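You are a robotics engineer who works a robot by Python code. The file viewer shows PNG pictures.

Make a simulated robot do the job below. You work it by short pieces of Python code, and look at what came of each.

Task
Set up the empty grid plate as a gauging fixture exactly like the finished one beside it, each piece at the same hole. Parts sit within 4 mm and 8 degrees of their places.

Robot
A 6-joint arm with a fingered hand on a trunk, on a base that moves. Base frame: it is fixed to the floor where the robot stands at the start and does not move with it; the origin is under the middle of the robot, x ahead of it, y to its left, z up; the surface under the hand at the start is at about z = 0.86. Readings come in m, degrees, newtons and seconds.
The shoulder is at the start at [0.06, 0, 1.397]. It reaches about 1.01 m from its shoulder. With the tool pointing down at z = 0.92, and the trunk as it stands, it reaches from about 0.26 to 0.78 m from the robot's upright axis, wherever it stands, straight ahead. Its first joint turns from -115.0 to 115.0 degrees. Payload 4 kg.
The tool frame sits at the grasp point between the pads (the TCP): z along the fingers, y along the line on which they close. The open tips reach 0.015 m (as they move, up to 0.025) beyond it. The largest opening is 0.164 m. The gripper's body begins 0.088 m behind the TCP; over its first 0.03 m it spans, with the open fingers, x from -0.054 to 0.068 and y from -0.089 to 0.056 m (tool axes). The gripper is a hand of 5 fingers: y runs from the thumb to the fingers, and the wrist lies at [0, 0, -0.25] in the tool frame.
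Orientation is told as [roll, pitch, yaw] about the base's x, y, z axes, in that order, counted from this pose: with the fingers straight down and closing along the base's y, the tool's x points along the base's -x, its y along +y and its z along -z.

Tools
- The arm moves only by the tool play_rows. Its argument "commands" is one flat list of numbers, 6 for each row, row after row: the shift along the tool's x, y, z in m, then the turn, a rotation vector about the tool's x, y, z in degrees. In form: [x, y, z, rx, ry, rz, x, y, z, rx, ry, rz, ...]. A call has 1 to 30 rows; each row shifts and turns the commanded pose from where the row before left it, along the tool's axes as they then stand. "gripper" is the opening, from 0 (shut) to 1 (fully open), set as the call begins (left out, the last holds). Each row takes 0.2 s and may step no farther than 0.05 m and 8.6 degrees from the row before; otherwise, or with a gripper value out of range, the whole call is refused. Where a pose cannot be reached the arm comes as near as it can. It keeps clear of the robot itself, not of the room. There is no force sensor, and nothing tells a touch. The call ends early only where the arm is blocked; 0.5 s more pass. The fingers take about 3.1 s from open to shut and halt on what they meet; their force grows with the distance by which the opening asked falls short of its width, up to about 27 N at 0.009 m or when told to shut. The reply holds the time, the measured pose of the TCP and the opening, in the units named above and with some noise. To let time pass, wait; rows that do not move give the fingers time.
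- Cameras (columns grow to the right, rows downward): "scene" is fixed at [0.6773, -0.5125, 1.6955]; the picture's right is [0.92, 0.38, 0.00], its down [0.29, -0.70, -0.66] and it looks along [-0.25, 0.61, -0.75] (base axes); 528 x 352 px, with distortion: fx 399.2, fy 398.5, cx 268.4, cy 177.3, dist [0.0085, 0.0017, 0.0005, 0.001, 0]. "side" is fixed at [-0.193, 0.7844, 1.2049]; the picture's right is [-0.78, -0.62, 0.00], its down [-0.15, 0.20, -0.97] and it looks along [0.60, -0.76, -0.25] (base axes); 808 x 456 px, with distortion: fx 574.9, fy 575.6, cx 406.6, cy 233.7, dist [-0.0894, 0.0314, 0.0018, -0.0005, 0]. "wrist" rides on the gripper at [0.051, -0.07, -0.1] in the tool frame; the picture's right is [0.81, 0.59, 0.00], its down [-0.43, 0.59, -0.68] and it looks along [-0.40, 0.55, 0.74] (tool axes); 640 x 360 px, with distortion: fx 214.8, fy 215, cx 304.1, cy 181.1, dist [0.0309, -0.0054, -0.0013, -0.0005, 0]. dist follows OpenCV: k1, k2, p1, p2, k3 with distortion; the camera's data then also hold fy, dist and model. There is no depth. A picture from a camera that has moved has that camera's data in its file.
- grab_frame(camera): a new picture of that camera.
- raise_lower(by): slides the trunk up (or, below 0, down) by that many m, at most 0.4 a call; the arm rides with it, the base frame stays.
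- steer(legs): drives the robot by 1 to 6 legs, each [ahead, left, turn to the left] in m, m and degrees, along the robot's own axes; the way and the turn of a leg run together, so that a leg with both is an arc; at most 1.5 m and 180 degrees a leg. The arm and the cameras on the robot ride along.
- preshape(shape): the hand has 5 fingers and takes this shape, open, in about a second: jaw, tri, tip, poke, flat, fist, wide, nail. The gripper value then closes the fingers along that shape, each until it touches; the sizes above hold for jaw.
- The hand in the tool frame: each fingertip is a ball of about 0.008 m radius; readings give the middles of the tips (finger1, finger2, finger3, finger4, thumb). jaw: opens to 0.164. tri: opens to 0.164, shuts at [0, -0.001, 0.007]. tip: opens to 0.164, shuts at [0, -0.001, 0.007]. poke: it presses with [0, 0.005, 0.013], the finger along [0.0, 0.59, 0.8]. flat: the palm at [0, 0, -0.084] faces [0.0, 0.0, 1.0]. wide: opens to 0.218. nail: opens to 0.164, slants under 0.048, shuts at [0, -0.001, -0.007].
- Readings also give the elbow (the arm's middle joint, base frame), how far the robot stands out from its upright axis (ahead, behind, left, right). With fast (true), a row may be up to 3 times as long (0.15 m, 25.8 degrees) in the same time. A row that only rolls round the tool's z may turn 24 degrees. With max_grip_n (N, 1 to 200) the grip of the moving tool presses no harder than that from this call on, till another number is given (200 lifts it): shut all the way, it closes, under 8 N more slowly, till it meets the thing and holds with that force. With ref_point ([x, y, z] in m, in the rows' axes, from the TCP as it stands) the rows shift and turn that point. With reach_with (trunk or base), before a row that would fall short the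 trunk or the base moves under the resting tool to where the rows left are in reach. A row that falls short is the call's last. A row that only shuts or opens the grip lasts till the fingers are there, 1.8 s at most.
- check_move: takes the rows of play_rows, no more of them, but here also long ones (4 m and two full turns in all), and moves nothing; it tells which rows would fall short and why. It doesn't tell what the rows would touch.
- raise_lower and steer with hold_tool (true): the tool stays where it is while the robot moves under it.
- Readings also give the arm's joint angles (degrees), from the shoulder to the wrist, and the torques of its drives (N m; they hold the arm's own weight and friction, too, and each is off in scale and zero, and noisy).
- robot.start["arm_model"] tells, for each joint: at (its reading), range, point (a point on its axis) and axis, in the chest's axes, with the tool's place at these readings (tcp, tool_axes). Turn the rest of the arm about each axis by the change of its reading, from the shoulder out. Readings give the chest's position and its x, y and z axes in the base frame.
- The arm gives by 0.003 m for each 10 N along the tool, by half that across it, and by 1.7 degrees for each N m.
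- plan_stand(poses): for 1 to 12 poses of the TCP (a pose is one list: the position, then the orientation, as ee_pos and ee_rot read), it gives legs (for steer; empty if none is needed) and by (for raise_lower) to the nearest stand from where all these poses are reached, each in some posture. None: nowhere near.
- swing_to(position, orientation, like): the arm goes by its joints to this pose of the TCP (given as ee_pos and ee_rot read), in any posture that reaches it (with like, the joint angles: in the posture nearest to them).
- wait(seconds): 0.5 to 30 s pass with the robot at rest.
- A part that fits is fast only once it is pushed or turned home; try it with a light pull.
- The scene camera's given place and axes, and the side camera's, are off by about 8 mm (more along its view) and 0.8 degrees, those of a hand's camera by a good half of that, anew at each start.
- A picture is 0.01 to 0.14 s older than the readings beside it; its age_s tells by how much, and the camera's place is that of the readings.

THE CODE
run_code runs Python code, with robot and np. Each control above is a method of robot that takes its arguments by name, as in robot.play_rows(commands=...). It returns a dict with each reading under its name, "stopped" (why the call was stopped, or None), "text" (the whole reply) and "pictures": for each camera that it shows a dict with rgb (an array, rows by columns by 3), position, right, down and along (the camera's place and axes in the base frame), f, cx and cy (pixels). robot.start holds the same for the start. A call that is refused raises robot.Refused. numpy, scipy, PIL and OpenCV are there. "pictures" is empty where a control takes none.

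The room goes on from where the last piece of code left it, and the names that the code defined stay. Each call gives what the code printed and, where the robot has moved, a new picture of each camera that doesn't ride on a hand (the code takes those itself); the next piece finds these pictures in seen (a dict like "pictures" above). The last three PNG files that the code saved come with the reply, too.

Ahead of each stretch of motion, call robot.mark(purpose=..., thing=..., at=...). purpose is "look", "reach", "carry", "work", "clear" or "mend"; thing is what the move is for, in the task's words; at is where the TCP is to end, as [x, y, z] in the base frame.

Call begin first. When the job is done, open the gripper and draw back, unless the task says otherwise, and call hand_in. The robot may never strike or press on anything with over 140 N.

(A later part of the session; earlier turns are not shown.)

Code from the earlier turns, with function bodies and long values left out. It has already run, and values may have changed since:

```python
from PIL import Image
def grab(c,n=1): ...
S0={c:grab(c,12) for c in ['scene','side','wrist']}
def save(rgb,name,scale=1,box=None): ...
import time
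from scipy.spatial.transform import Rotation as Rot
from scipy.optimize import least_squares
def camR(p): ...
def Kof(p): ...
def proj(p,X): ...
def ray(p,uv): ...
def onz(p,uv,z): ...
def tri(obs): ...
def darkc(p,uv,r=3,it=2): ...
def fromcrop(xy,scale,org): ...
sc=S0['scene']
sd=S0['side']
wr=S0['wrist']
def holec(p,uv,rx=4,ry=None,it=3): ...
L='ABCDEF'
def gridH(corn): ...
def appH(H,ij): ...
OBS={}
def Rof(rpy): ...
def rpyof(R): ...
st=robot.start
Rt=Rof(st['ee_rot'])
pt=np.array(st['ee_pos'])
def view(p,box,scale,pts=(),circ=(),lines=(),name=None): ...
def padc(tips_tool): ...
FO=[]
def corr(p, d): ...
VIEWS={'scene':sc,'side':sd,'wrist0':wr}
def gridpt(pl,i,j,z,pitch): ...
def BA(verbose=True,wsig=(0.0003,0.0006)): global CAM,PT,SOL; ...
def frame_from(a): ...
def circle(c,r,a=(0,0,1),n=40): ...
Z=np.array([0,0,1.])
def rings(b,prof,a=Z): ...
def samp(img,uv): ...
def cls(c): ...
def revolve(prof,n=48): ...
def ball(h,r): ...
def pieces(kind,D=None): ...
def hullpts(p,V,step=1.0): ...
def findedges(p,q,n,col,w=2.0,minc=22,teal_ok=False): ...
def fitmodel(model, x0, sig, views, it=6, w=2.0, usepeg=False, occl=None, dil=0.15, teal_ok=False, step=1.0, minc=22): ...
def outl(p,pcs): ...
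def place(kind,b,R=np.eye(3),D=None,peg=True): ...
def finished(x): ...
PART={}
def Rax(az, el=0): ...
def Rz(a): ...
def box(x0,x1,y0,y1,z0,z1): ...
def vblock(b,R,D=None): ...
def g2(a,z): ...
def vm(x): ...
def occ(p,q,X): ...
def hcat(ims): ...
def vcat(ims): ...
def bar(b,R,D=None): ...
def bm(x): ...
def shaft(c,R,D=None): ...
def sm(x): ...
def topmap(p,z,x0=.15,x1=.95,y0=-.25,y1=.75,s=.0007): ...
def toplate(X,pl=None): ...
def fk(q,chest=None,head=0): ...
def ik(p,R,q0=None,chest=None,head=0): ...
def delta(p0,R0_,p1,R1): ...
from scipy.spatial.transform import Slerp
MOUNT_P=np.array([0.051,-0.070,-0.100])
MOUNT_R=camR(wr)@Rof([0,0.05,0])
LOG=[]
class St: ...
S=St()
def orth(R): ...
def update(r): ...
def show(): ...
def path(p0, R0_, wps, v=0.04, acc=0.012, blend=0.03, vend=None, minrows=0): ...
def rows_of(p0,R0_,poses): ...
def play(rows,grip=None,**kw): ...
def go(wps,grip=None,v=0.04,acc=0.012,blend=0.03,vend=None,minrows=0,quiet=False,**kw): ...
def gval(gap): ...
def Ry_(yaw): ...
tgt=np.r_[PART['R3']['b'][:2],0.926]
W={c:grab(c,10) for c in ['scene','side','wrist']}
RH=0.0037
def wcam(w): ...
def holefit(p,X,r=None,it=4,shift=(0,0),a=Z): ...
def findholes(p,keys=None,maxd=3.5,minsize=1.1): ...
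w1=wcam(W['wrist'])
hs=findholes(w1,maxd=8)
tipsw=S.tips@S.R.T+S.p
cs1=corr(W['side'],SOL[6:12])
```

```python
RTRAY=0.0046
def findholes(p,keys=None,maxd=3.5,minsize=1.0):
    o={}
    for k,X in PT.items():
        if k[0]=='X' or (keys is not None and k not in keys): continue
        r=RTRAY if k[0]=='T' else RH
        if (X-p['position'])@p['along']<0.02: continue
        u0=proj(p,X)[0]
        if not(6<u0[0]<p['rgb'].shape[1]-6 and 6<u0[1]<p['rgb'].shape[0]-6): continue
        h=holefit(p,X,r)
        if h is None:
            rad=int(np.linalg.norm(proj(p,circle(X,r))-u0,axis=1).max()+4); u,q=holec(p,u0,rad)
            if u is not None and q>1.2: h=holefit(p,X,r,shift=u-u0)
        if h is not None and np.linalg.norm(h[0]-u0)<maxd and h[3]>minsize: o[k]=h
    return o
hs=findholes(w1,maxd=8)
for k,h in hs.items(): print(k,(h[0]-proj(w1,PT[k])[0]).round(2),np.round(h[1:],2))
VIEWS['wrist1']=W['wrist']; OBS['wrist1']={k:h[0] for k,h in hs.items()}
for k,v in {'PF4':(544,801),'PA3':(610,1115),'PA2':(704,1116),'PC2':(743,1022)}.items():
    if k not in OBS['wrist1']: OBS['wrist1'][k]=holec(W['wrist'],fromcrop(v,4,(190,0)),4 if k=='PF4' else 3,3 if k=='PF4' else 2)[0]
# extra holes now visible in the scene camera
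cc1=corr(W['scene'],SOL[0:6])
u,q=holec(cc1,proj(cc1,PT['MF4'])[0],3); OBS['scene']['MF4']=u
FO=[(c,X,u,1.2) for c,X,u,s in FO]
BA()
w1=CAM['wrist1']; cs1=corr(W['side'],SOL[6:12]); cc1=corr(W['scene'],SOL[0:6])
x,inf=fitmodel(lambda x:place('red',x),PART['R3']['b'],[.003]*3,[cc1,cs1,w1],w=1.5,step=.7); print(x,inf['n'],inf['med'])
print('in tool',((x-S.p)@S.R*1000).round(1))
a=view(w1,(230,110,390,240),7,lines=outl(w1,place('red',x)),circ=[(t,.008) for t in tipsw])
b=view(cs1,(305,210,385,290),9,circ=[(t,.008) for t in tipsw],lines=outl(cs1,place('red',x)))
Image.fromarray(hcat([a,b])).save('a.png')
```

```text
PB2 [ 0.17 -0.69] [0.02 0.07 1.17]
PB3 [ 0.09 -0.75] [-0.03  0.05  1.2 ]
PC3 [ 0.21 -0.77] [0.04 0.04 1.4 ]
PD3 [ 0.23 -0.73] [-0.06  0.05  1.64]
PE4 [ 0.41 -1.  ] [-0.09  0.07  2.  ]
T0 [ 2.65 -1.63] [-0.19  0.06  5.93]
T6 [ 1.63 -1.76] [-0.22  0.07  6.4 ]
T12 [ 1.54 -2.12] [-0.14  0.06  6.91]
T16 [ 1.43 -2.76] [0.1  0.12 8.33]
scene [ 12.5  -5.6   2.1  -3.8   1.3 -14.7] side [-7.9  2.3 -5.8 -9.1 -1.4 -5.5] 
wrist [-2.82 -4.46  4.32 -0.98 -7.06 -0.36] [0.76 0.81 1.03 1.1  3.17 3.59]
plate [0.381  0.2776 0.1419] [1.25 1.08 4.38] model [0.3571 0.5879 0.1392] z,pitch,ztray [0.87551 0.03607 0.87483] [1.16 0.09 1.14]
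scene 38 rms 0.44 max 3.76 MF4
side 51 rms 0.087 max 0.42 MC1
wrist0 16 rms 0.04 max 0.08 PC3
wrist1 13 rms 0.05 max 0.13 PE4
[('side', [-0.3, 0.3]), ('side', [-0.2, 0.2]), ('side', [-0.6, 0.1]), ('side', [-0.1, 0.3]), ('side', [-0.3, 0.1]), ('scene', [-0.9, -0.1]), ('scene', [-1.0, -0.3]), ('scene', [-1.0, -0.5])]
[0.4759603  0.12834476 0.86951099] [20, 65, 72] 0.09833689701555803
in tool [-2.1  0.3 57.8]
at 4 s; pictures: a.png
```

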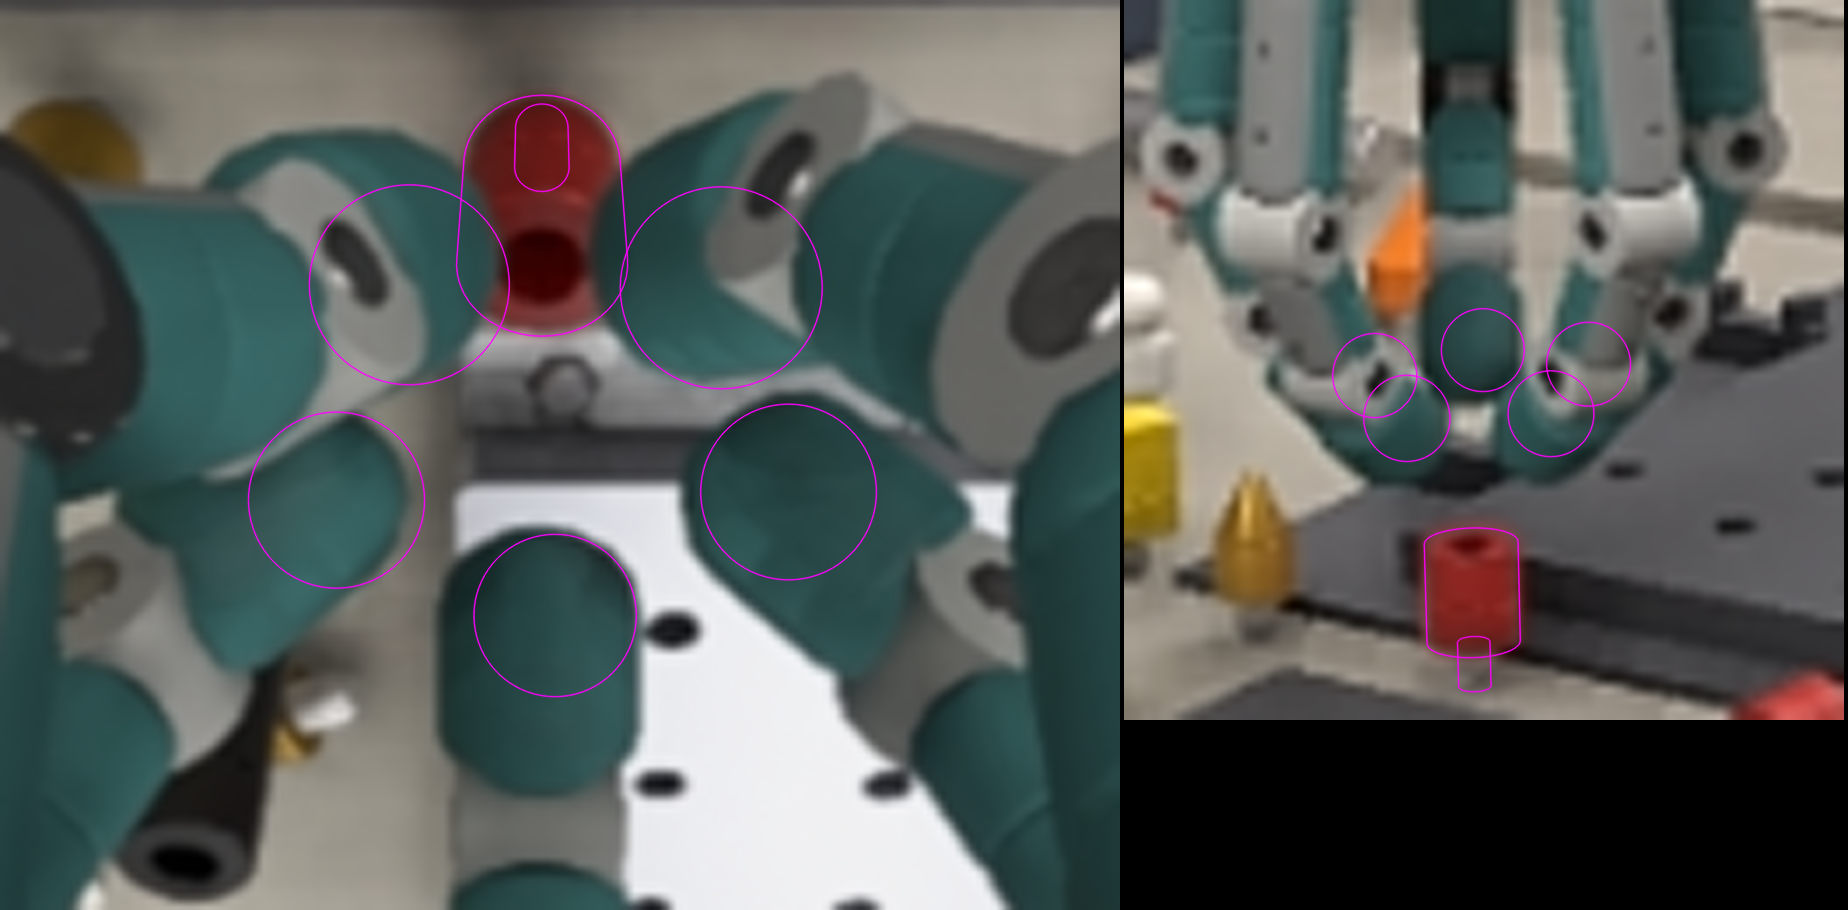

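```python
del OBS['scene']['MF4']
p_h=S.p.copy()
go([(np.r_[p_h[:2],0.890],Ry_(44))],v=0.012,acc=0.005)
W2={c:grab(c,8) for c in ['side','wrist']}
w2=wcam(W2['wrist']); cs2=corr(W2['side'],SOL[6:12]); tipsw=S.tips@S.R.T+S.p
xR3=x.copy()
a=view(w2,(230,110,390,240),7,lines=outl(w2,place('red',x)),circ=[(t,.008) for t in tipsw])
b=view(cs2,(305,220,385,300),9,circ=[(t,.008) for t in tipsw],lines=outl(cs2,place('red',x)))
Image.fromarray(hcat([a,b])).save('a.png')
hs=findholes(w2,maxd=8)
for k,h in hs.items(): print(k,(h[0]-proj(w2,PT[k])[0]).round(2),np.round(h[1:],2))
```

```text
t 5.2 stopped None | p [0.4739 0.1274 0.8895] rpy [-0.13  0.16 44.08] | ee [0.4735, 0.1273, 0.8886] [-0.2, 0.0, 44.3] | cmd-p [ 1.1  2.2 -0.8] gap 0.0269
   tips r [22.2 21.4 21.9 21.1 21.9] z [5.2 7.4 7.4 6.5 6.2] q [-17.0, 61.3, 0.0, 109.5, -0.7, 9.1, -116.6] tq [-0.24, -27.89, 0.07, -3.27, -0.43, 0.05, 0.09] chest [0.0029, 0.0016, 1.3966]
PB2 [-0.52  0.26] [-0.06  0.06  1.06]
PB3 [-0.52  0.1 ] [-0.07  0.06  1.1 ]
PC2 [-0.66  0.43] [0.05 0.06 1.25]
PC3 [-0.52  0.39] [0.02 0.06 1.29]
PD3 [-0.78  0.44] [0.01 0.06 1.55]
PE3 [-0.83  0.67] [-0.05  0.06  1.89]
PF4 [-0.53  0.77] [0.05 0.04 2.44]
T0 [-2.88  3.38] [-0.35  0.1   6.72]
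T6 [-1.95  3.03] [-0.36  0.06  7.5 ]
T12 [-0.93  2.8 ] [-0.35  0.08  8.32]
T16 [-0.1   2.95] [-0.22  0.13 10.87]
at 5 s; pictures: scene, side, a.png
```

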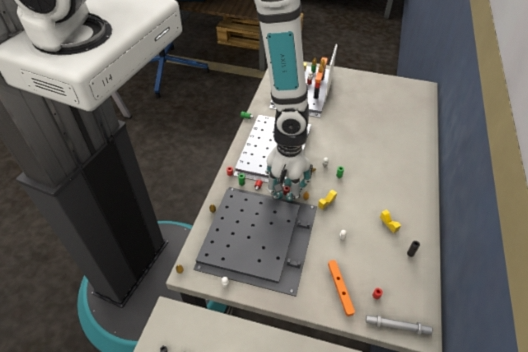

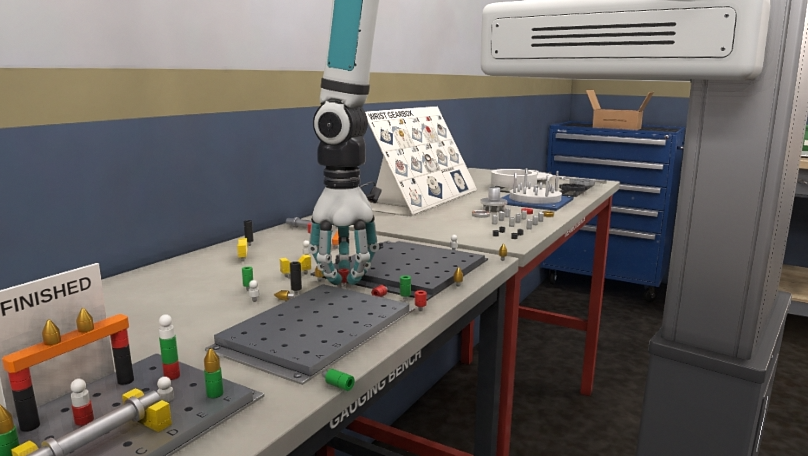

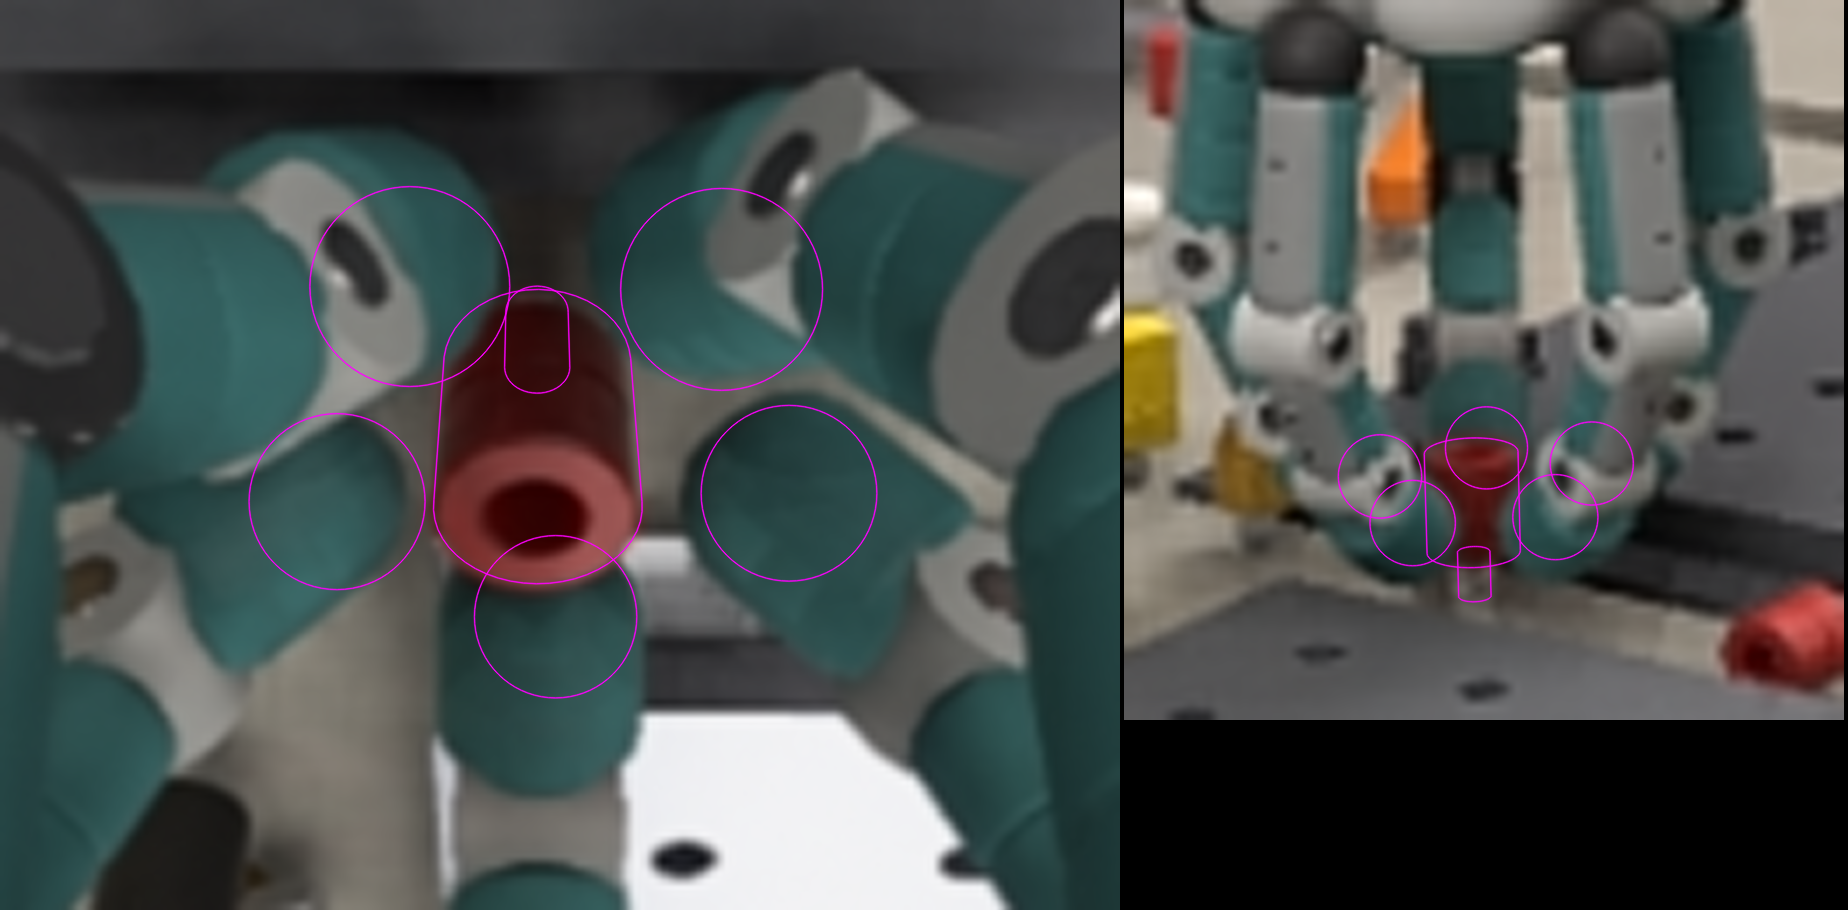

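```python
# per-stop records: pictures, measured TCP, tips
def measured(l):
    Rc=orth(l['wR'].T@MOUNT_R); pc=l['wp']-Rc@MOUNT_P; Re=Rof(l['rot'])
    Rm=Rot.from_matrix([Rc,Re]).mean().as_matrix(); return (pc+l['ee'])/2,Rm
l0=dict(ee=pt,rot=np.array(st['ee_rot']),wp=wr['position'],wR=camR(wr),tips=np.array(st['fingertips']))
STOPS=[dict(pics=S0,meas=measured(l0),tips=l0['tips'],holes=OBS['wrist0'],phi=0),
       dict(pics=W,meas=measured(LOG[0]),tips=LOG[0]['tips'],holes=OBS['wrist1'],phi=1),
       dict(pics=W2,meas=measured(LOG[1]),tips=LOG[1]['tips'],holes={k:h[0] for k,h in hs.items()},phi=1)]
def wcam_at(pic,p,R,he):
    q=dict(pic); q['position']=p+R@MOUNT_P; q['right'],q['down'],q['along']=orth(MOUNT_R)@R.T
    return corr(q,he)
_sph=ball(0,1.0)[::3]
def padV(tip,phi,sh):
    rp,a,b=sh; o=np.r_[tip[:2],0]/np.linalg.norm(tip[:2]); link=-o*np.sin(phi)+Z*np.cos(phi); dors=o*np.cos(phi)+Z*np.sin(phi)
    c=tip+a*dors-b*link; e=np.cross(link,dors)
    return np.r_[c+rp*_sph@np.array([dors,e,link]),circle(c-0.012*link,rp,link,24)],c,link
def unpack2(x,ns):
    cams={'scene':corr(sc,x[0:6]),'side':corr(sd,x[6:12])}; pts={}
    for i in range(6):
        for j in range(4):
            pts['P'+L[i]+str(j+1)]=gridpt(x[18:21],i,j,x[24],x[25]); pts['M'+L[i]+str(j+1)]=gridpt(x[21:24],i,j,x[24],x[25])
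    for i in range(22): pts['T%d'%i]=np.array([x[27+2*i],x[28+2*i],x[26]])
    poses=[]
    for n in range(ns):
        d=x[76+6*n:82+6*n]; p,R=STOPS[n]['meas']; poses.append((p+d[:3],Rot.from_rotvec(d[3:]).as_matrix()@R))
    return cams,pts,poses
def withpic(cam,pic): q=dict(cam); q['rgb']=pic['rgb']; return q
X2=np.r_[SOL[:71],.0098,.002,.002,.08,.75,np.zeros(6*3)]
def padedges(x):
    cams,pts,poses=unpack2(x,len(STOPS)); E=[]
    for n,s in enumerate(STOPS):
        if s.get('phi') is None: continue
        p,R=poses[n]; pv=[padV(t,x[74+s['phi']],x[71:74]) for t in s['tips']]
        for cn in s['pics']:
            if cn=='wrist' and n==0: use=[2]
            else: use=range(5)
            cam=wcam_at(s['pics'][cn],p,R,x[12:18]) if cn=='wrist' else withpic(cams[cn],s['pics'][cn])
            for i in use:
                V=pv[i][0]@R.T+p; i0,i1,f,q,nn,h=hullpts(cam,V,1.5 if cn=='wrist' else 1.0); e,ok=findedges(cam,q,nn,'teal',2.5 if cn=='wrist' else 1.5,18)
                Xl=pv[i][0][i0]*(1-f[:,None])+pv[i][0][i1]*f[:,None]; ok&=((Xl-pv[i][1])@pv[i][2])>-0.008
                co=samp(np.asarray(cam['rgb'],np.float32),q+nn*3); ok&=~cls(co)['red']&~cls(co)['green']
                if ok.any(): E.append((n,cn,i,i0[ok],i1[ok],f[ok],(q+nn*e[:,None])[ok],nn[ok]))
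    return E
def BA2(it=3,E=None):
    global X2,SOL,CAM,PT,HE,POSES,PE
    ns=len(STOPS); x=np.r_[X2,np.zeros(76+6*ns-len(X2))]
    for _ in range(it):
        PE=E if E is not None else padedges(x)
        def res(x,parts=False):
            cams,pts,poses=unpack2(x,ns); r=[]; r2=[]
            for c in('scene','side'):
                o=OBS[c]; ks=list(o); r.append(((proj(cams[c],[pts[k] for k in ks])-np.array([o[k] for k in ks]))/0.12).ravel())
            wc=[wcam_at(wr,*poses[n],x[12:18]) for n in range(ns)]
            for n,s in enumerate(STOPS):
                o=s['holes']; ks=list(o)
                if ks: r.append(((proj(wc[n],[pts[k] for k in ks])-np.array([o[k] for k in ks]))/0.12).ravel())
            for n,cn,i,i0,i1,f,q,nn in PE:
                s=STOPS[n]; V=padV(s['tips'][i],x[74+s['phi']],x[71:74])[0]; X=(V[i0]*(1-f[:,None])+V[i1]*f[:,None])@poses[n][1].T+poses[n][0]
                r2.append(((proj(wc[n] if cn=='wrist' else cams[cn],X)-q)*nn).sum(1)/(2.0 if cn=='wrist' else 1.0))
            pr=[x[0:6]/[.008,.008,.012,.012,.012,.012],x[6:12]/[.008,.008,.012,.012,.012,.012],x[12:18]/[.004,.004,.006,.007,.007,.007],[(x[25]-.036)/.0001],(x[71:76]-[.0098,.002,.002,.08,.75])/[.001,.002,.002,.1,.2],x[76:]/np.tile([.0005]*3+[.002]*3,ns)]
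            if parts: return r,r2
            return np.concatenate(r+r2+pr)
        s=least_squares(res,x,x_scale=0.001,loss='soft_l1',f_scale=1.5,max_nfev=12); x=s.x
    X2=x; SOL=x; CAM,PT,POSES=unpack2(x,ns); HE=x[12:18]; sdv=np.sqrt(np.diag(np.linalg.inv(s.jac.T@s.jac)))
    print('he',(HE*1000).round(2),(sdv[12:18]*1000).round(2)); print('plate',x[18:21].round(4),'z',x[24:27].round(5),(sdv[[18,19,20,24]]*1000).round(2),'pad',x[71:76].round(4))
    print('pose corr',(x[76:].reshape(-1,6)*1000).round(1).tolist())
    r,r2=res(x,True); print('hole rms',[round(float(np.sqrt(np.mean(a**2))*.12),2) for a in r]); print('pad',[(e[0],e[1][:2],e[2],len(a),round(float(a.mean()),1),round(float(a.std()),1)) for e,a in zip(PE,r2)])
t0=time.time(); BA2(3); print(time.time()-t0)
p2,R2_=POSES[2]; w2=wcam_at(W2['wrist'],p2,R2_,HE); cs2=withpic(CAM['side'],W2['side'])
def padsw(p,R,tips,phi): return [('teal',padV(t,phi,X2[71:74])[0]@R.T+p) for t in tips]
w1=wcam_at(W['wrist'],*POSES[1],HE)
x,inf=fitmodel(lambda x:place('red',x),xR3,[.003]*3,[withpic(CAM['side'],W['side']),withpic(CAM['scene'],sc),w1,w2],w=1.5,step=.7); print(x,inf['n'],inf['med'],'in tool',((x-p2)@R2_*1000).round(1))
al=padsw(p2,R2_,S.tips,X2[75])+place('red',x)
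Image.fromarray(hcat([view(w2,(230,110,390,240),7,lines=outl(w2,al)),view(cs2,(305,220,385,300),9,lines=outl(cs2,al))])).save('a.png')
```

```text
he [ -0.72  -3.98   2.47  -2.46 -10.18  -0.42] [0.27 0.38 0.45 1.24 1.81 1.66]
plate [0.3803 0.2774 0.1407] z [0.87702 0.03598 0.87617] [0.55 0.58 2.15 0.65] pad [ 0.0103  0.0019  0.0019 -0.0757  0.7136]
pose corr [[-0.6, -0.8, 0.1, -1.6, -0.7, -0.6], [-0.0, 0.8, -0.1, -0.1, -0.3, 0.6], [0.5, -0.1, -0.0, -0.5, 0.7, 0.9]]
hole rms [0.07, 0.09, 0.05, 0.05, 0.09]
pad [(0, 'sc', 0, 21, 0.1, 0.1), (0, 'sc', 1, 9, -0.2, 0.5), (0, 'sc', 2, 8, -0.3, 0.1), (0, 'sc', 3, 23, -0.0, 0.2), (0, 'sc', 4, 23, 0.2, 0.1), (0, 'si', 0, 29, -0.0, 0.2), (0, 'si', 1, 24, -0.1, 0.5), (0, 'si', 2, 25, -0.1, 0.2), (0, 'si', 3, 26, 0.0, 0.1), (0, 'si', 4, 23, 0.2, 0.2), (0, 'wr', 2, 17, -0.0, 0.4), (1, 'sc', 0, 9, 0.1, 0.2), (1, 'sc', 2, 7, 0.6, 0.1), (1, 'si', 0, 3, -0.6, 0.4), (1, 'si', 1, 16, -0.4, 0.3), (1, 'si', 2, 20, -0.2, 0.3), (1, 'si', 3, 2, -0.4, 0.0), (1, 'si', 4, 15, 0.1, 0.4), (1, 'wr', 0, 24, 0.1, 0.4), (1, 'wr', 1, 28, -0.1, 0.5), (1, 'wr', 2, 43, -0.1, 0.1), (1, 'wr', 3, 28, 0.1, 0.2), (1, 'wr', 4, 19, 0.1, 0.2), (2, 'si', 0, 4, -0.1, 0.5), (2, 'si', 1, 14, -0.1, 0.2), (2, 'si', 2, 10, -0.1, 0.4), (2, 'si', 3, 3, -0.3, 0.2), (2, 'si', 4, 5, 0.1, 0.2), (2, 'wr', 0, 36, 0.2, 0.3), (2, 'wr', 1, 28, -0.1, 0.5), (2, 'wr', 2, 27, -0.0, 0.2), (2, 'wr', 3, 28, 0.1, 0.3), (2, 'wr', 4, 25, 0.0, 0.2)]
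34.8621289730072
[0.47483369 0.12823506 0.87087447] [65, 41, 73, 81] 0.1162233734807698 in tool [-1.1  0.3 18.1]
at 5 s; pictures: a.png
```

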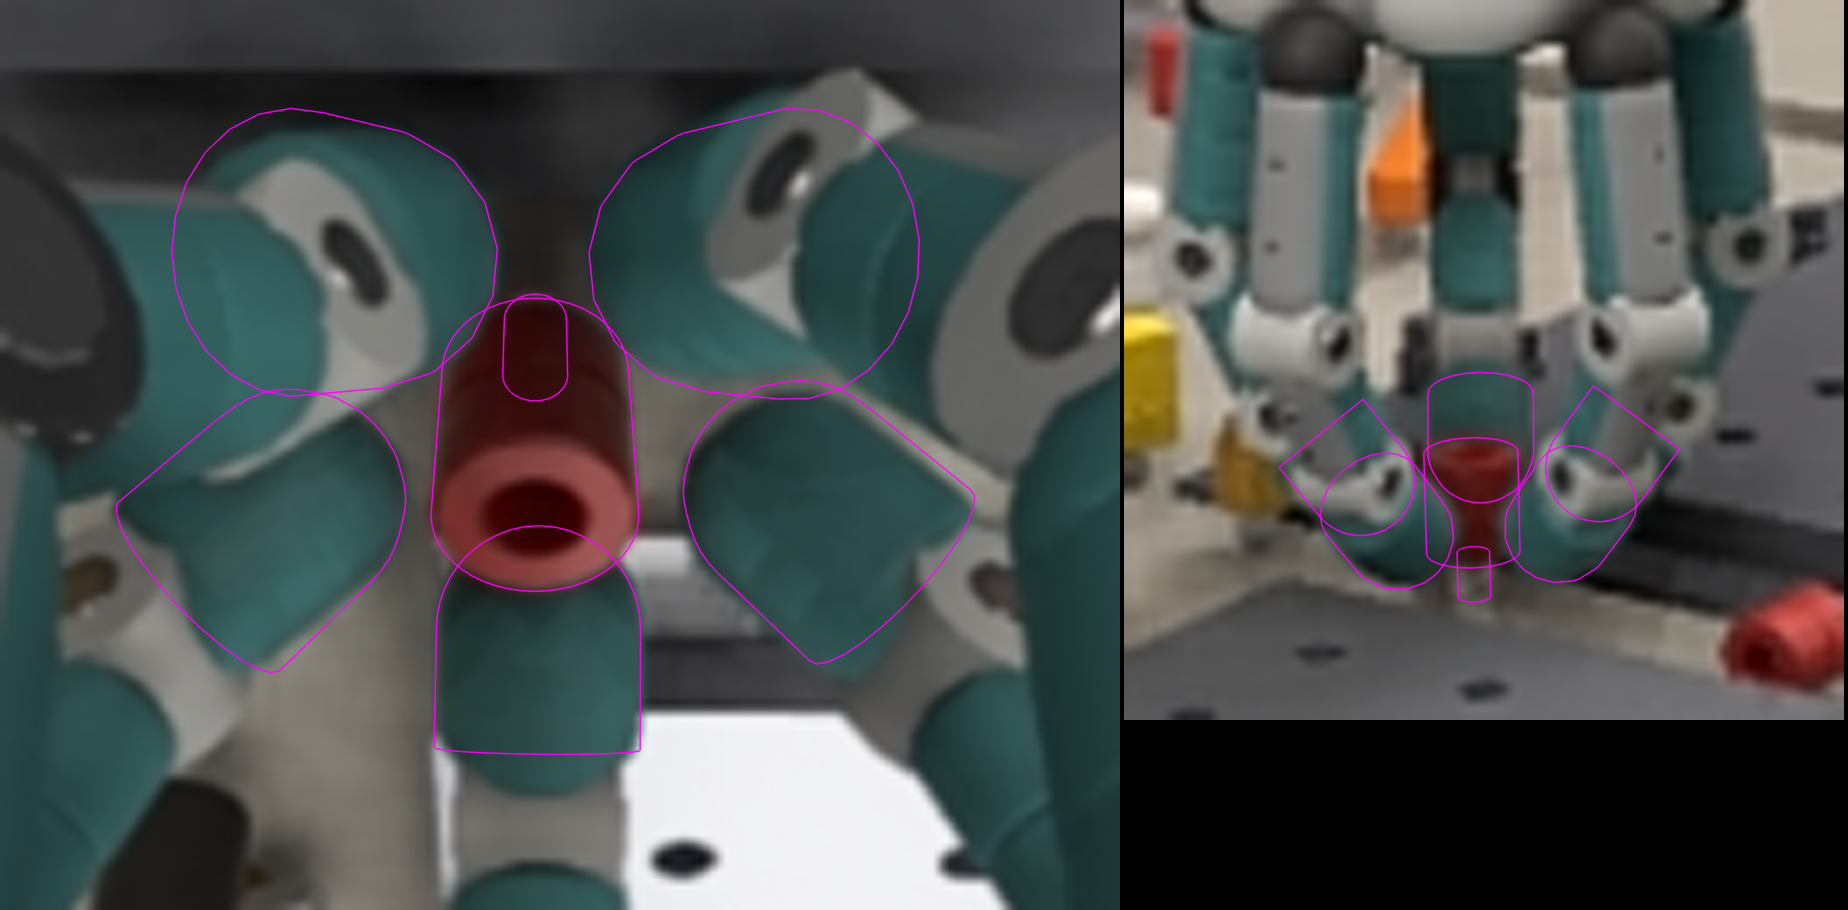

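```python
def truepose(pic,keys=None,prior=None,verbose=True):
    # TCP pose from the readings, refined with the holes in the hand camera's picture
    p0,R0_=prior if prior is not None else measured(LOG[-1])
    hs=findholes(wcam_at(pic,p0,R0_,HE),keys,maxd=6)
    ks=list(hs)
    def pose(d): return p0+d[:3],Rot.from_rotvec(d[3:]).as_matrix()@R0_
    def res(d):
        r=[d/([.0006]*3+[.002]*3)]
        if ks: r.append(((proj(wcam_at(pic,*pose(d),HE),[PT[k] for k in ks])-np.array([hs[k][0] for k in ks]))/0.12).ravel())
        return np.concatenate(r)
    s=least_squares(res,np.zeros(6),x_scale=.001,loss='cauchy',f_scale=2)
    if ks:
        s=least_squares(res,np.zeros(6),x_scale=.001,loss='soft_l1',f_scale=2); s=least_squares(res,s.x,x_scale=.001,loss='cauchy',f_scale=2)
    e=s.fun[6:].reshape(-1,2)*.12; good={k:hs[k][0] for k,a in zip(ks,e) if np.abs(a).max()<.5}
    p,R=pose(s.x); sdv=np.sqrt(np.diag(np.linalg.inv(s.jac.T@s.jac)))
    if verbose: print('holes',len(good),'/',len(ks),'corr',(s.x*1000).round(1),'sd',(sdv[:3]*1000).round(2),'-> p',p.round(4),rpyof(R).round(2),'cmd-p',((S.cp-p)*1000).round(1))
    return p,R,good
def look(n=6,cams=('wrist','side'),keys=None,verbose=True):
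    pics={c:grab(c,n) for c in cams}
    p,R,good=truepose(pics['wrist'],keys,verbose=verbose); S.p,S.R=p,R
    C={c:(wcam_at(pics[c],p,R,HE) if c=='wrist' else withpic(CAM[c],pics[c])) for c in cams}
    S.last=dict(pics=pics,meas=measured(LOG[-1]),tips=S.tips,holes=good,phi=None,pose=(p,R),cmd=(S.cp.copy(),S.cR.copy())); ALL.append(S.last); return C
ALL=[]
def update(r):
    S.r=r; w=robot.grab_frame(camera='wrist')['pictures']['wrist']; S.tips=np.array(r['fingertips'])
    LOG.append(dict(t=r['clock'],ee=np.array(r['ee_pos']),rot=np.array(r['ee_rot']),wp=np.array(w['position']),wR=camR(w),cp=S.cp.copy(),cR=S.cR.copy(),tips=S.tips,q=r['joint angles'],tq=r['joint torques'],gap=r['finger_gap'],g=S.g))
    S.p,S.R=measured(LOG[-1])
S.p,S.R=p2,R2_
xR3=x.copy()
def shift(d,n=1,grip=None,quiet=False,**kw):
    # straight world-frame shift of the commanded pose in n rows
    row=list(S.R.T@np.asarray(d,float)/n)+[0,0,0]; r=play([float(a) for a in row]*n,grip,**kw)
    if not quiet: show()
    return r
shift(np.r_[xR3[:2]-p2[:2],0.0022],1)
r=play([0.]*6,grip=0.0,max_grip_n=12); show()
C=look()
def toolpt(v): return S.p+S.R@np.asarray(v,float)
def around(cam,X,hw,hh,scale,**kw):
    u=proj(cam,X)[0]; H,Wd=cam['rgb'].shape[:2]; x0=int(np.clip(u[0]-hw,0,Wd-2*hw)); y0=int(np.clip(u[1]-hh,0,H-2*hh))
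    return view(cam,(x0,y0,x0+2*hw,y0+2*hh),scale,**kw)
def pair(C,X,pcs=(),name='a.png',extra=(),ww=55,sw=32,pts=()):
    ims=[]
    for c in C:
        h={'wrist':ww,'side':sw,'scene':sw*2//3}[c]; ims.append(around(C[c],X,h,h,(800 if len(C)<3 else 600)/(2*h),lines=outl(C[c],pcs)+list(extra),pts=pts))
    Image.fromarray(hcat(ims)).save(name)
pair(C,toolpt([0,0,.012]),place('red',xR3))
```

```text
t 5.7 stopped None | p [0.4753 0.1288 0.8921] rpy [-2.600e-01 -4.000e-02  4.423e+01] | ee [0.4749, 0.1287, 0.8911] [-0.3, -0.1, 44.3] | cmd-p [ 0.3  1.7 -1.2] gap 0.0269
   tips r [22.2 21.4 21.9 21.1 21.9] z [5.2 7.4 7.4 6.5 6.2] q [-17.2, 60.8, 0.0, 109.7, -0.8, 9.4, -116.3] tq [-0.36, -26.9, 0.03, -3.26, -0.41, 0.18, 0.08] chest [0.0027, 0.0017, 1.3966]
t 7.1 stopped None | p [0.4752 0.1287 0.8918] rpy [-2.500e-01 -4.000e-02  4.423e+01] | ee [0.4748, 0.1286, 0.8908] [-0.3, -0.1, 44.3] | cmd-p [ 0.4  1.8 -0.9] gap 0.0136
   tips r [13.3 13.7 12.7 13.4 13.5] z [6.2 5.7 5.5 6.2 6.1] q [-17.2, 60.8, 0.0, 109.7, -0.7, 9.4, -116.3] tq [-0.15, -27.63, 0.34, -3.43, -0.33, -0.02, 0.07] chest [0.0028, 0.0017, 1.3966]
holes 10 / 10 corr [-0.4  0.5  0.5 -0.7  2.1  1.1] sd [0.04 0.03 0.13] -> p [0.4748 0.1293 0.8923] [-0.19  0.08 44.29] cmd-p [ 0.7  1.3 -1.4]
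at 7 s; pictures: scene, side, a.png
```

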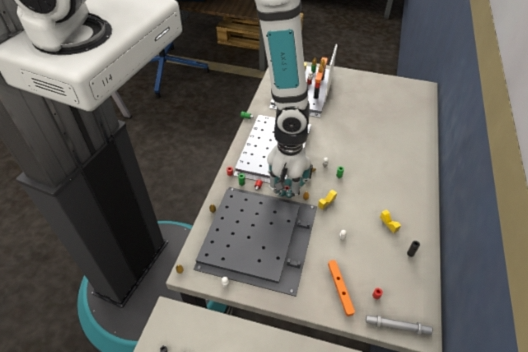

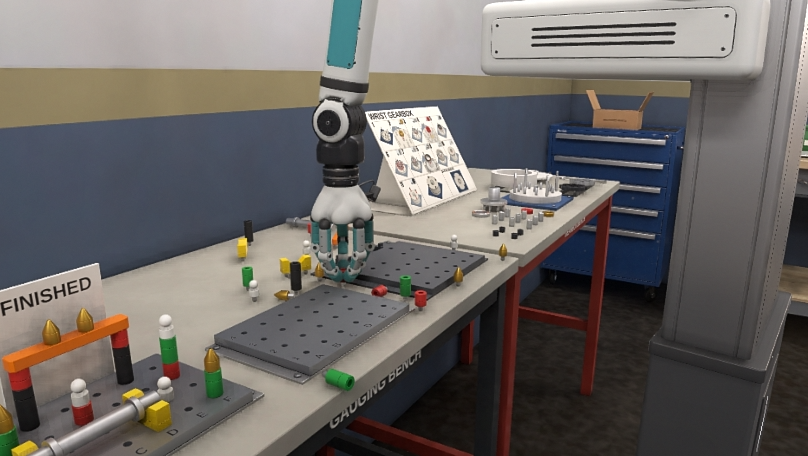

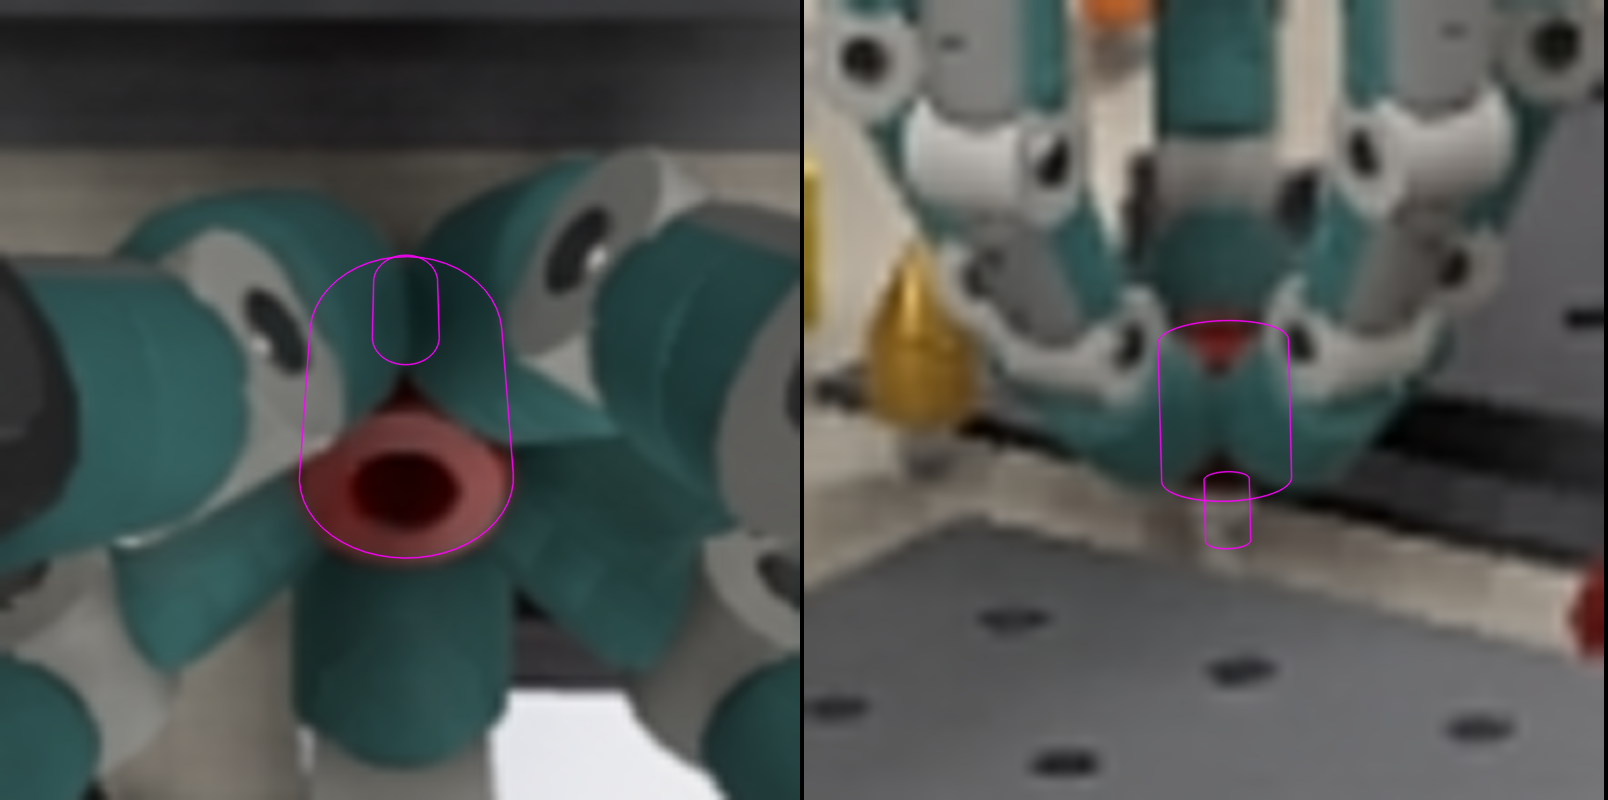

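```python
HELD=dict(kind='red',b=(xR3-S.p)@S.R); print(HELD['b'])
T=PT['PC3']; yaw=-23
tg=np.r_[T[:2],T[2]+0.005+0.0095+HELD['b'][2]]
robot.mark(purpose='carry',thing='red standoff to hole C3',at=[float(a) for a in tg-[0,0,.0145]])
go([(S.p+[0,0,.05],S.R),(tg+[0,0,.03],Ry_(yaw)),(tg,Ry_(yaw))],v=0.03,acc=0.008,vend=.004)
C=look(10,('wrist','side','scene'))
b=toolpt(HELD['b'])
pair(C,toolpt([0,0,.02]),place('red',b),extra=[circle(T,RH)])
save(C['wrist']['rgb'],'b.png',2); save(C['scene']['rgb'],'c.png',8,(230,20,380,160))
```

```text
[ 0.00069132 -0.00066322  0.02139905]
t 10.6 stopped None | p [0.396 0.296 0.912] rpy [  0.25   0.12 -23.14] | ee [0.3971, 0.2967, 0.9112] [0.2, 0.1, -23.2] | cmd-p [0.5 2.9 0.7] gap 0.0136
   tips r [13.6 13.7 12.7 13.4 13.5] z [6.4 5.7 5.5 6.2 6.1] q [-41.2, 58.2, 0.0, 109.4, 1.1, 12.0, -26.8] tq [0.37, -27.54, 0.01, -3.91, -0.37, 0.09, -0.09] chest [0.001, 0.0032, 1.3974]
holes 14 / 14 corr [ 1.3  0.2  0.6 -2.2  0.3  0.9] sd [0.05 0.03 0.05] -> p [0.3973 0.2962 0.9126] [  0.12   0.09 -23.09] cmd-p [-0.8  2.7  0.1]
at 11 s; pictures: scene, side, a.png, b.png, c.png
```

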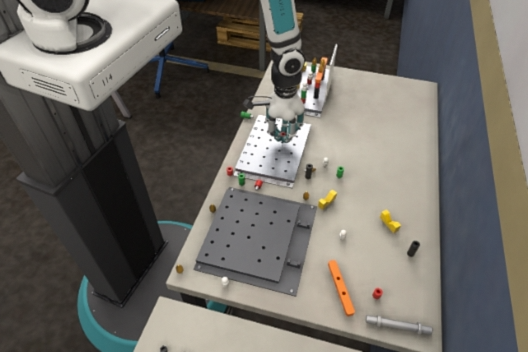

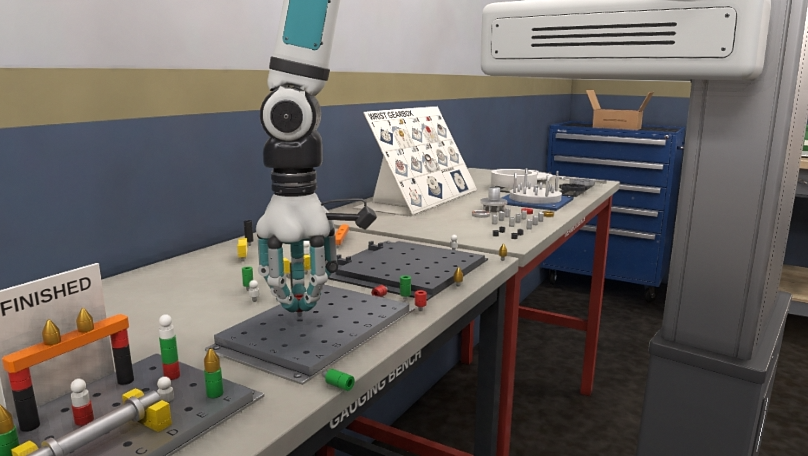

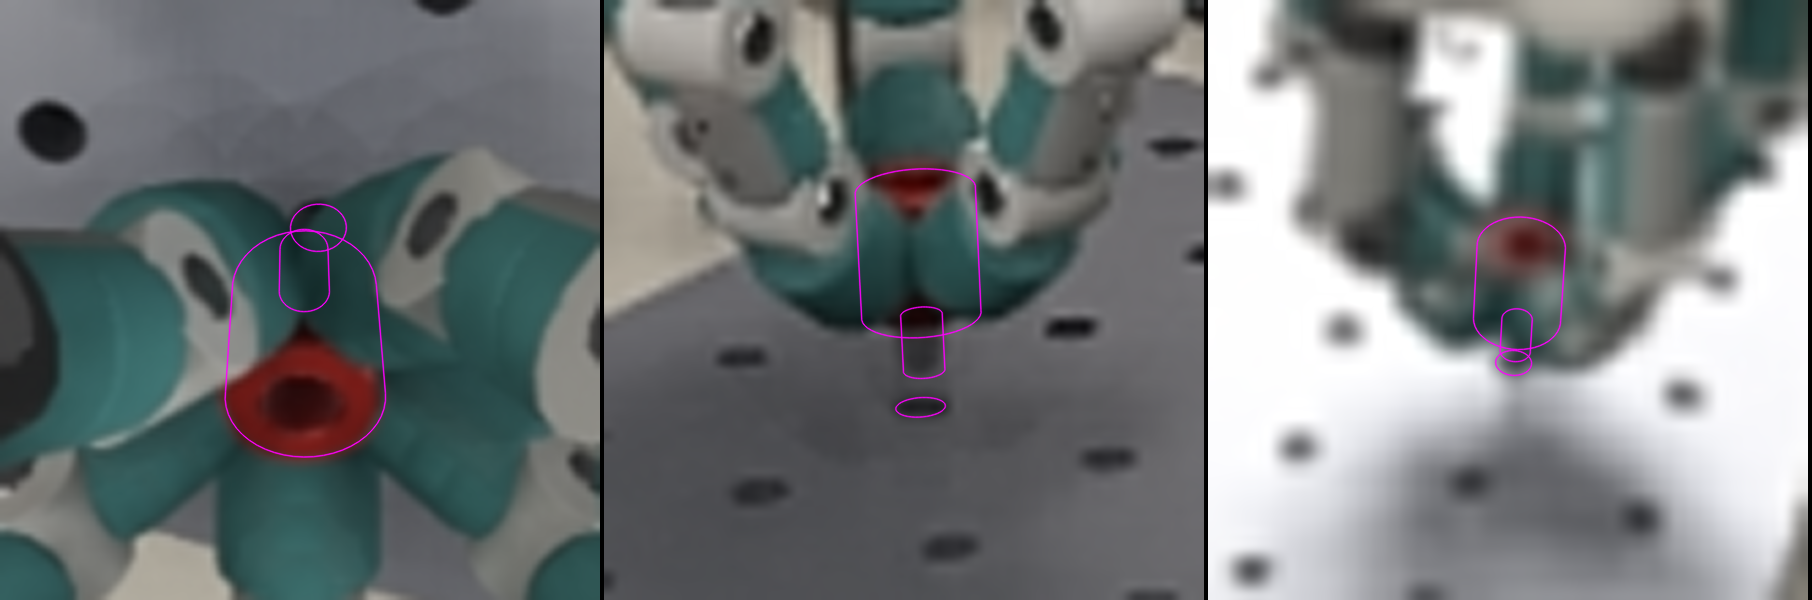

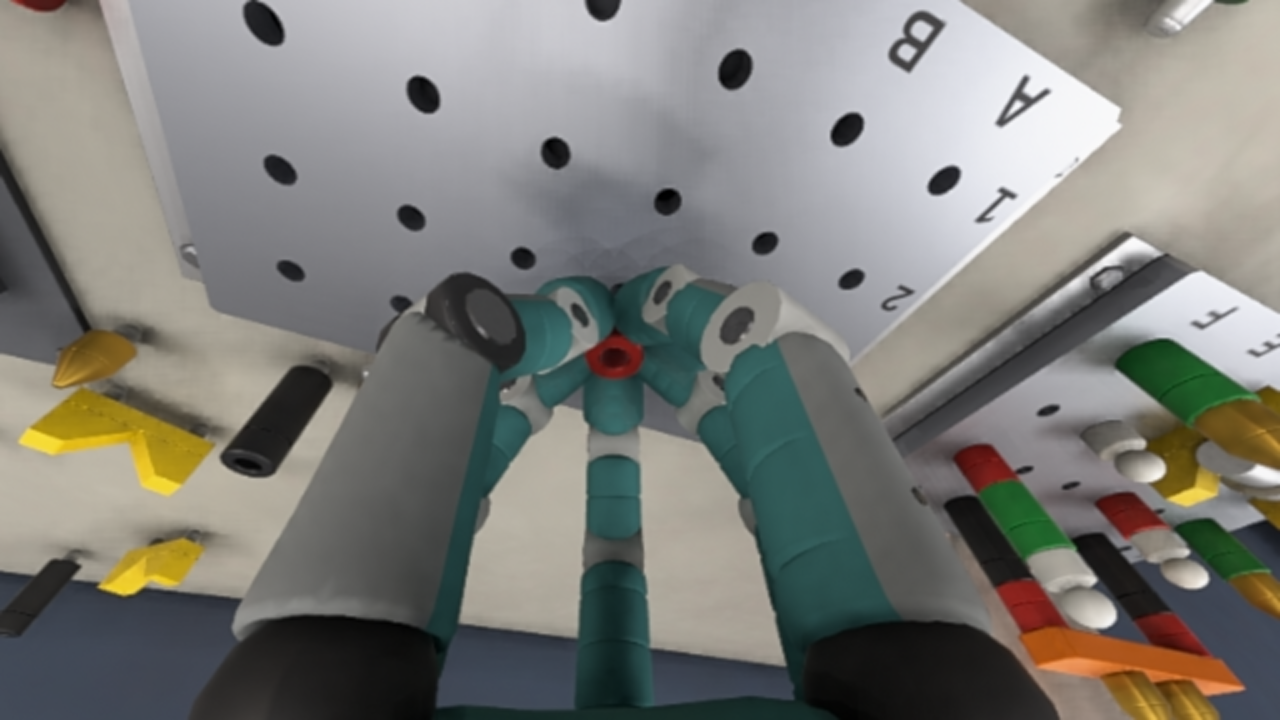

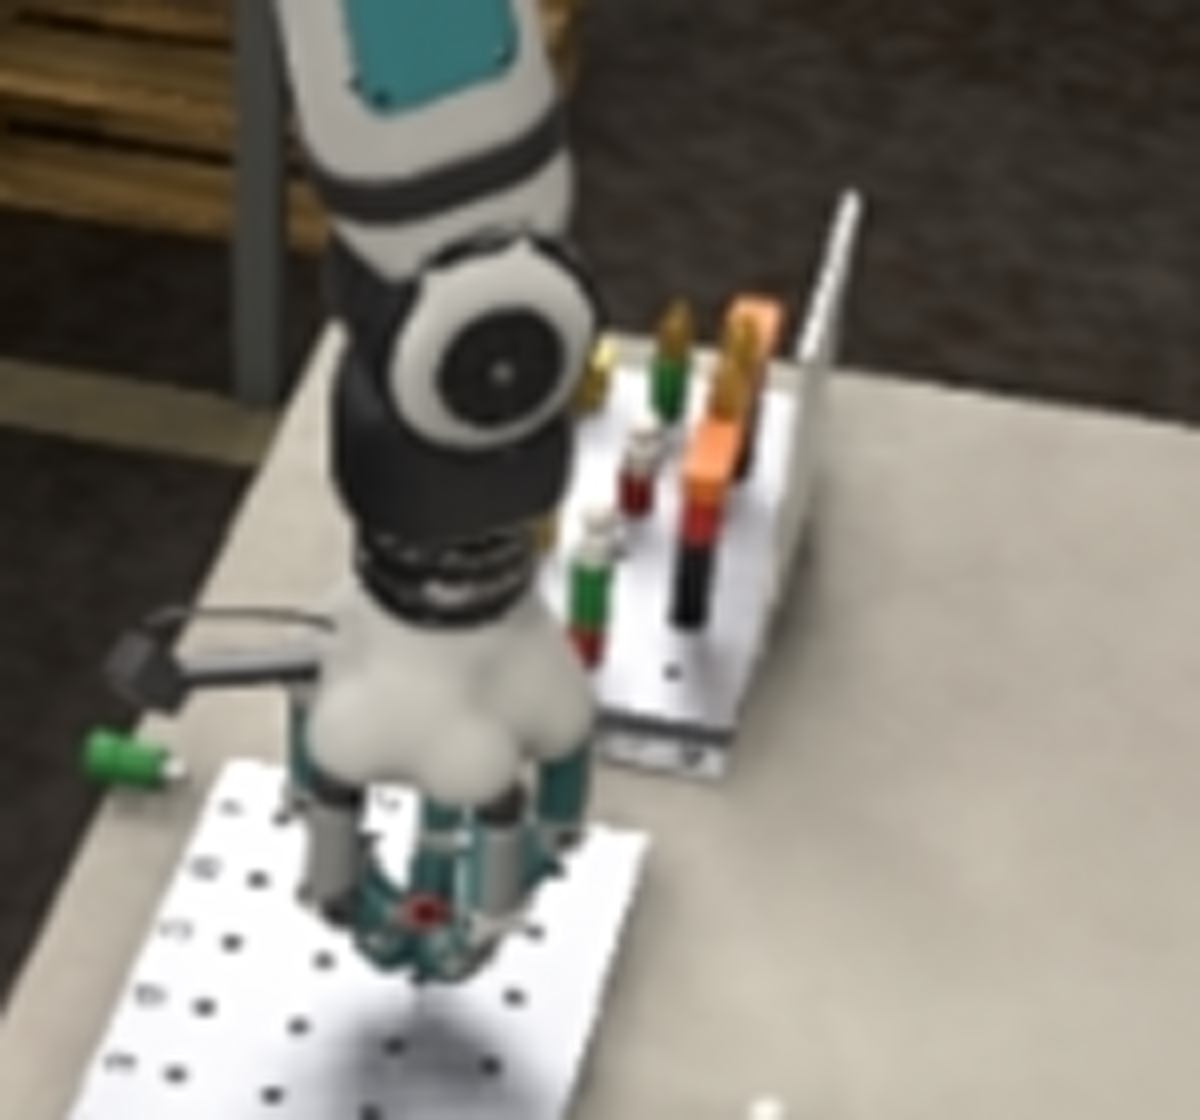

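```python
STOPS.append(ALL[-2]); STOPS.append(ALL[-1])
BA2(1,E=PE)
S.p,S.R=POSES[-1]; pics=S.last['pics']
def cams_of(pics,p=None,R=None):
    p=S.p if p is None else p; R=S.R if R is None else R
    return {c:(wcam_at(pics[c],p,R,HE) if c=='wrist' else withpic(CAM[c],pics[c])) for c in pics}
C=cams_of(pics)
x,inf=fitmodel(lambda x:place('red',x),xR3,[.003]*3,[withpic(CAM['side'],W['side']),withpic(CAM['scene'],sc),wcam_at(W['wrist'],*POSES[1],HE),wcam_at(W2['wrist'],*POSES[2],HE)],w=1.5,step=.7)
HELD['b']=(x-POSES[3][0])@POSES[3][1]; print('pre-grasp in tool',(HELD['b']*1000).round(2))
T=PT['PC3']; b=toolpt(HELD['b']); print('base-hole',((b-T)*1000).round(2))
def enh(cam,gain=3,X=None,h=12):
    q=dict(cam); u=proj(cam,X)[0].astype(int); a=np.asarray(cam['rgb'],np.float32); w=a[max(0,u[1]-h):u[1]+h,max(0,u[0]-h):u[0]+h]
    lo,hi=np.percentile(w,1),np.percentile(w,99); q['rgb']=(a-lo)/(hi-lo)*255; return q
hf=holefit(C['wrist'],b+Z*.02,RH); print('top hole',hf and (hf[0]-proj(C['wrist'],b+Z*.02)[0],hf[1:]))
e=enh(C['side'],X=T+Z*.008)
Image.fromarray(hcat([around(e,T+Z*.008,14,14,24),around(e,T+Z*.008,14,14,24,lines=outl(e,place('red',b))+[circle(T,RH)]),around(C['wrist'],b+Z*.02,20,20,12,lines=[circle(b+Z*.02,RH),circle(b+Z*.02,.009)])])).save('a.png')
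```

```text
he [ -0.69  -3.72   2.57  -2.38 -10.08  -0.68] [0.24 0.37 0.43 1.01 1.54 1.5 ]
plate [0.3802 0.2774 0.1407] z [0.87693 0.03597 0.87608] [0.45 0.38 1.9  0.59] pad [ 0.0103  0.0018  0.002  -0.0757  0.7136]
pose corr [[-0.7, -0.9, 0.0, -1.6, -0.6, -0.5], [-0.0, 0.6, -0.3, -0.1, -0.3, 0.6], [0.5, -0.3, -0.2, -0.5, 0.7, 0.9], [-0.4, 0.2, 0.4, -0.0, 0.1, 0.1], [1.0, 0.1, 0.3, -0.1, -0.1, 0.1]]
hole rms [0.07, 0.09, 0.06, 0.07, 0.09, 0.11, 0.19]
pad [(0, 'sc', 0, 21, 0.1, 0.1), (0, 'sc', 1, 9, -0.1, 0.4), (0, 'sc', 2, 8, -0.4, 0.1), (0, 'sc', 3, 23, -0.0, 0.3), (0, 'sc', 4, 23, 0.2, 0.1), (0, 'si', 0, 29, -0.0, 0.2), (0, 'si', 1, 24, -0.1, 0.4), (0, 'si', 2, 25, -0.1, 0.2), (0, 'si', 3, 26, 0.0, 0.2), (0, 'si', 4, 23, 0.2, 0.3), (0, 'wr', 2, 17, 0.0, 0.3), (1, 'sc', 0, 9, 0.1, 0.2), (1, 'sc', 2, 7, 0.6, 0.1), (1, 'si', 0, 3, -0.6, 0.4), (1, 'si', 1, 16, -0.5, 0.3), (1, 'si', 2, 20, -0.3, 0.3), (1, 'si', 3, 2, -0.3, 0.0), (1, 'si', 4, 15, 0.0, 0.5), (1, 'wr', 0, 24, 0.1, 0.3), (1, 'wr', 1, 28, -0.1, 0.5), (1, 'wr', 2, 43, -0.0, 0.1), (1, 'wr', 3, 28, 0.1, 0.2), (1, 'wr', 4, 19, 0.1, 0.3), (2, 'si', 0, 4, -0.1, 0.5), (2, 'si', 1, 14, -0.2, 0.2), (2, 'si', 2, 10, -0.2, 0.3), (2, 'si', 3, 3, -0.2, 0.2), (2, 'si', 4, 5, 0.1, 0.3), (2, 'wr', 0, 36, 0.2, 0.3), (2, 'wr', 1, 28, -0.1, 0.6), (2, 'wr', 2, 27, -0.0, 0.2), (2, 'wr', 3, 28, 0.0, 0.2), (2, 'wr', 4, 25, 0.1, 0.3)]
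pre-grasp in tool [ 0.51 -0.39 21.43]
base-hole [ 0.94 -1.69 13.92]
top hole (array([-0.53884135,  0.65522995]), (np.float64(0.3315214467451066), np.float64(0.09201121129196971), np.float64(4.452481170013753)))
at 11 s; pictures: a.png
```

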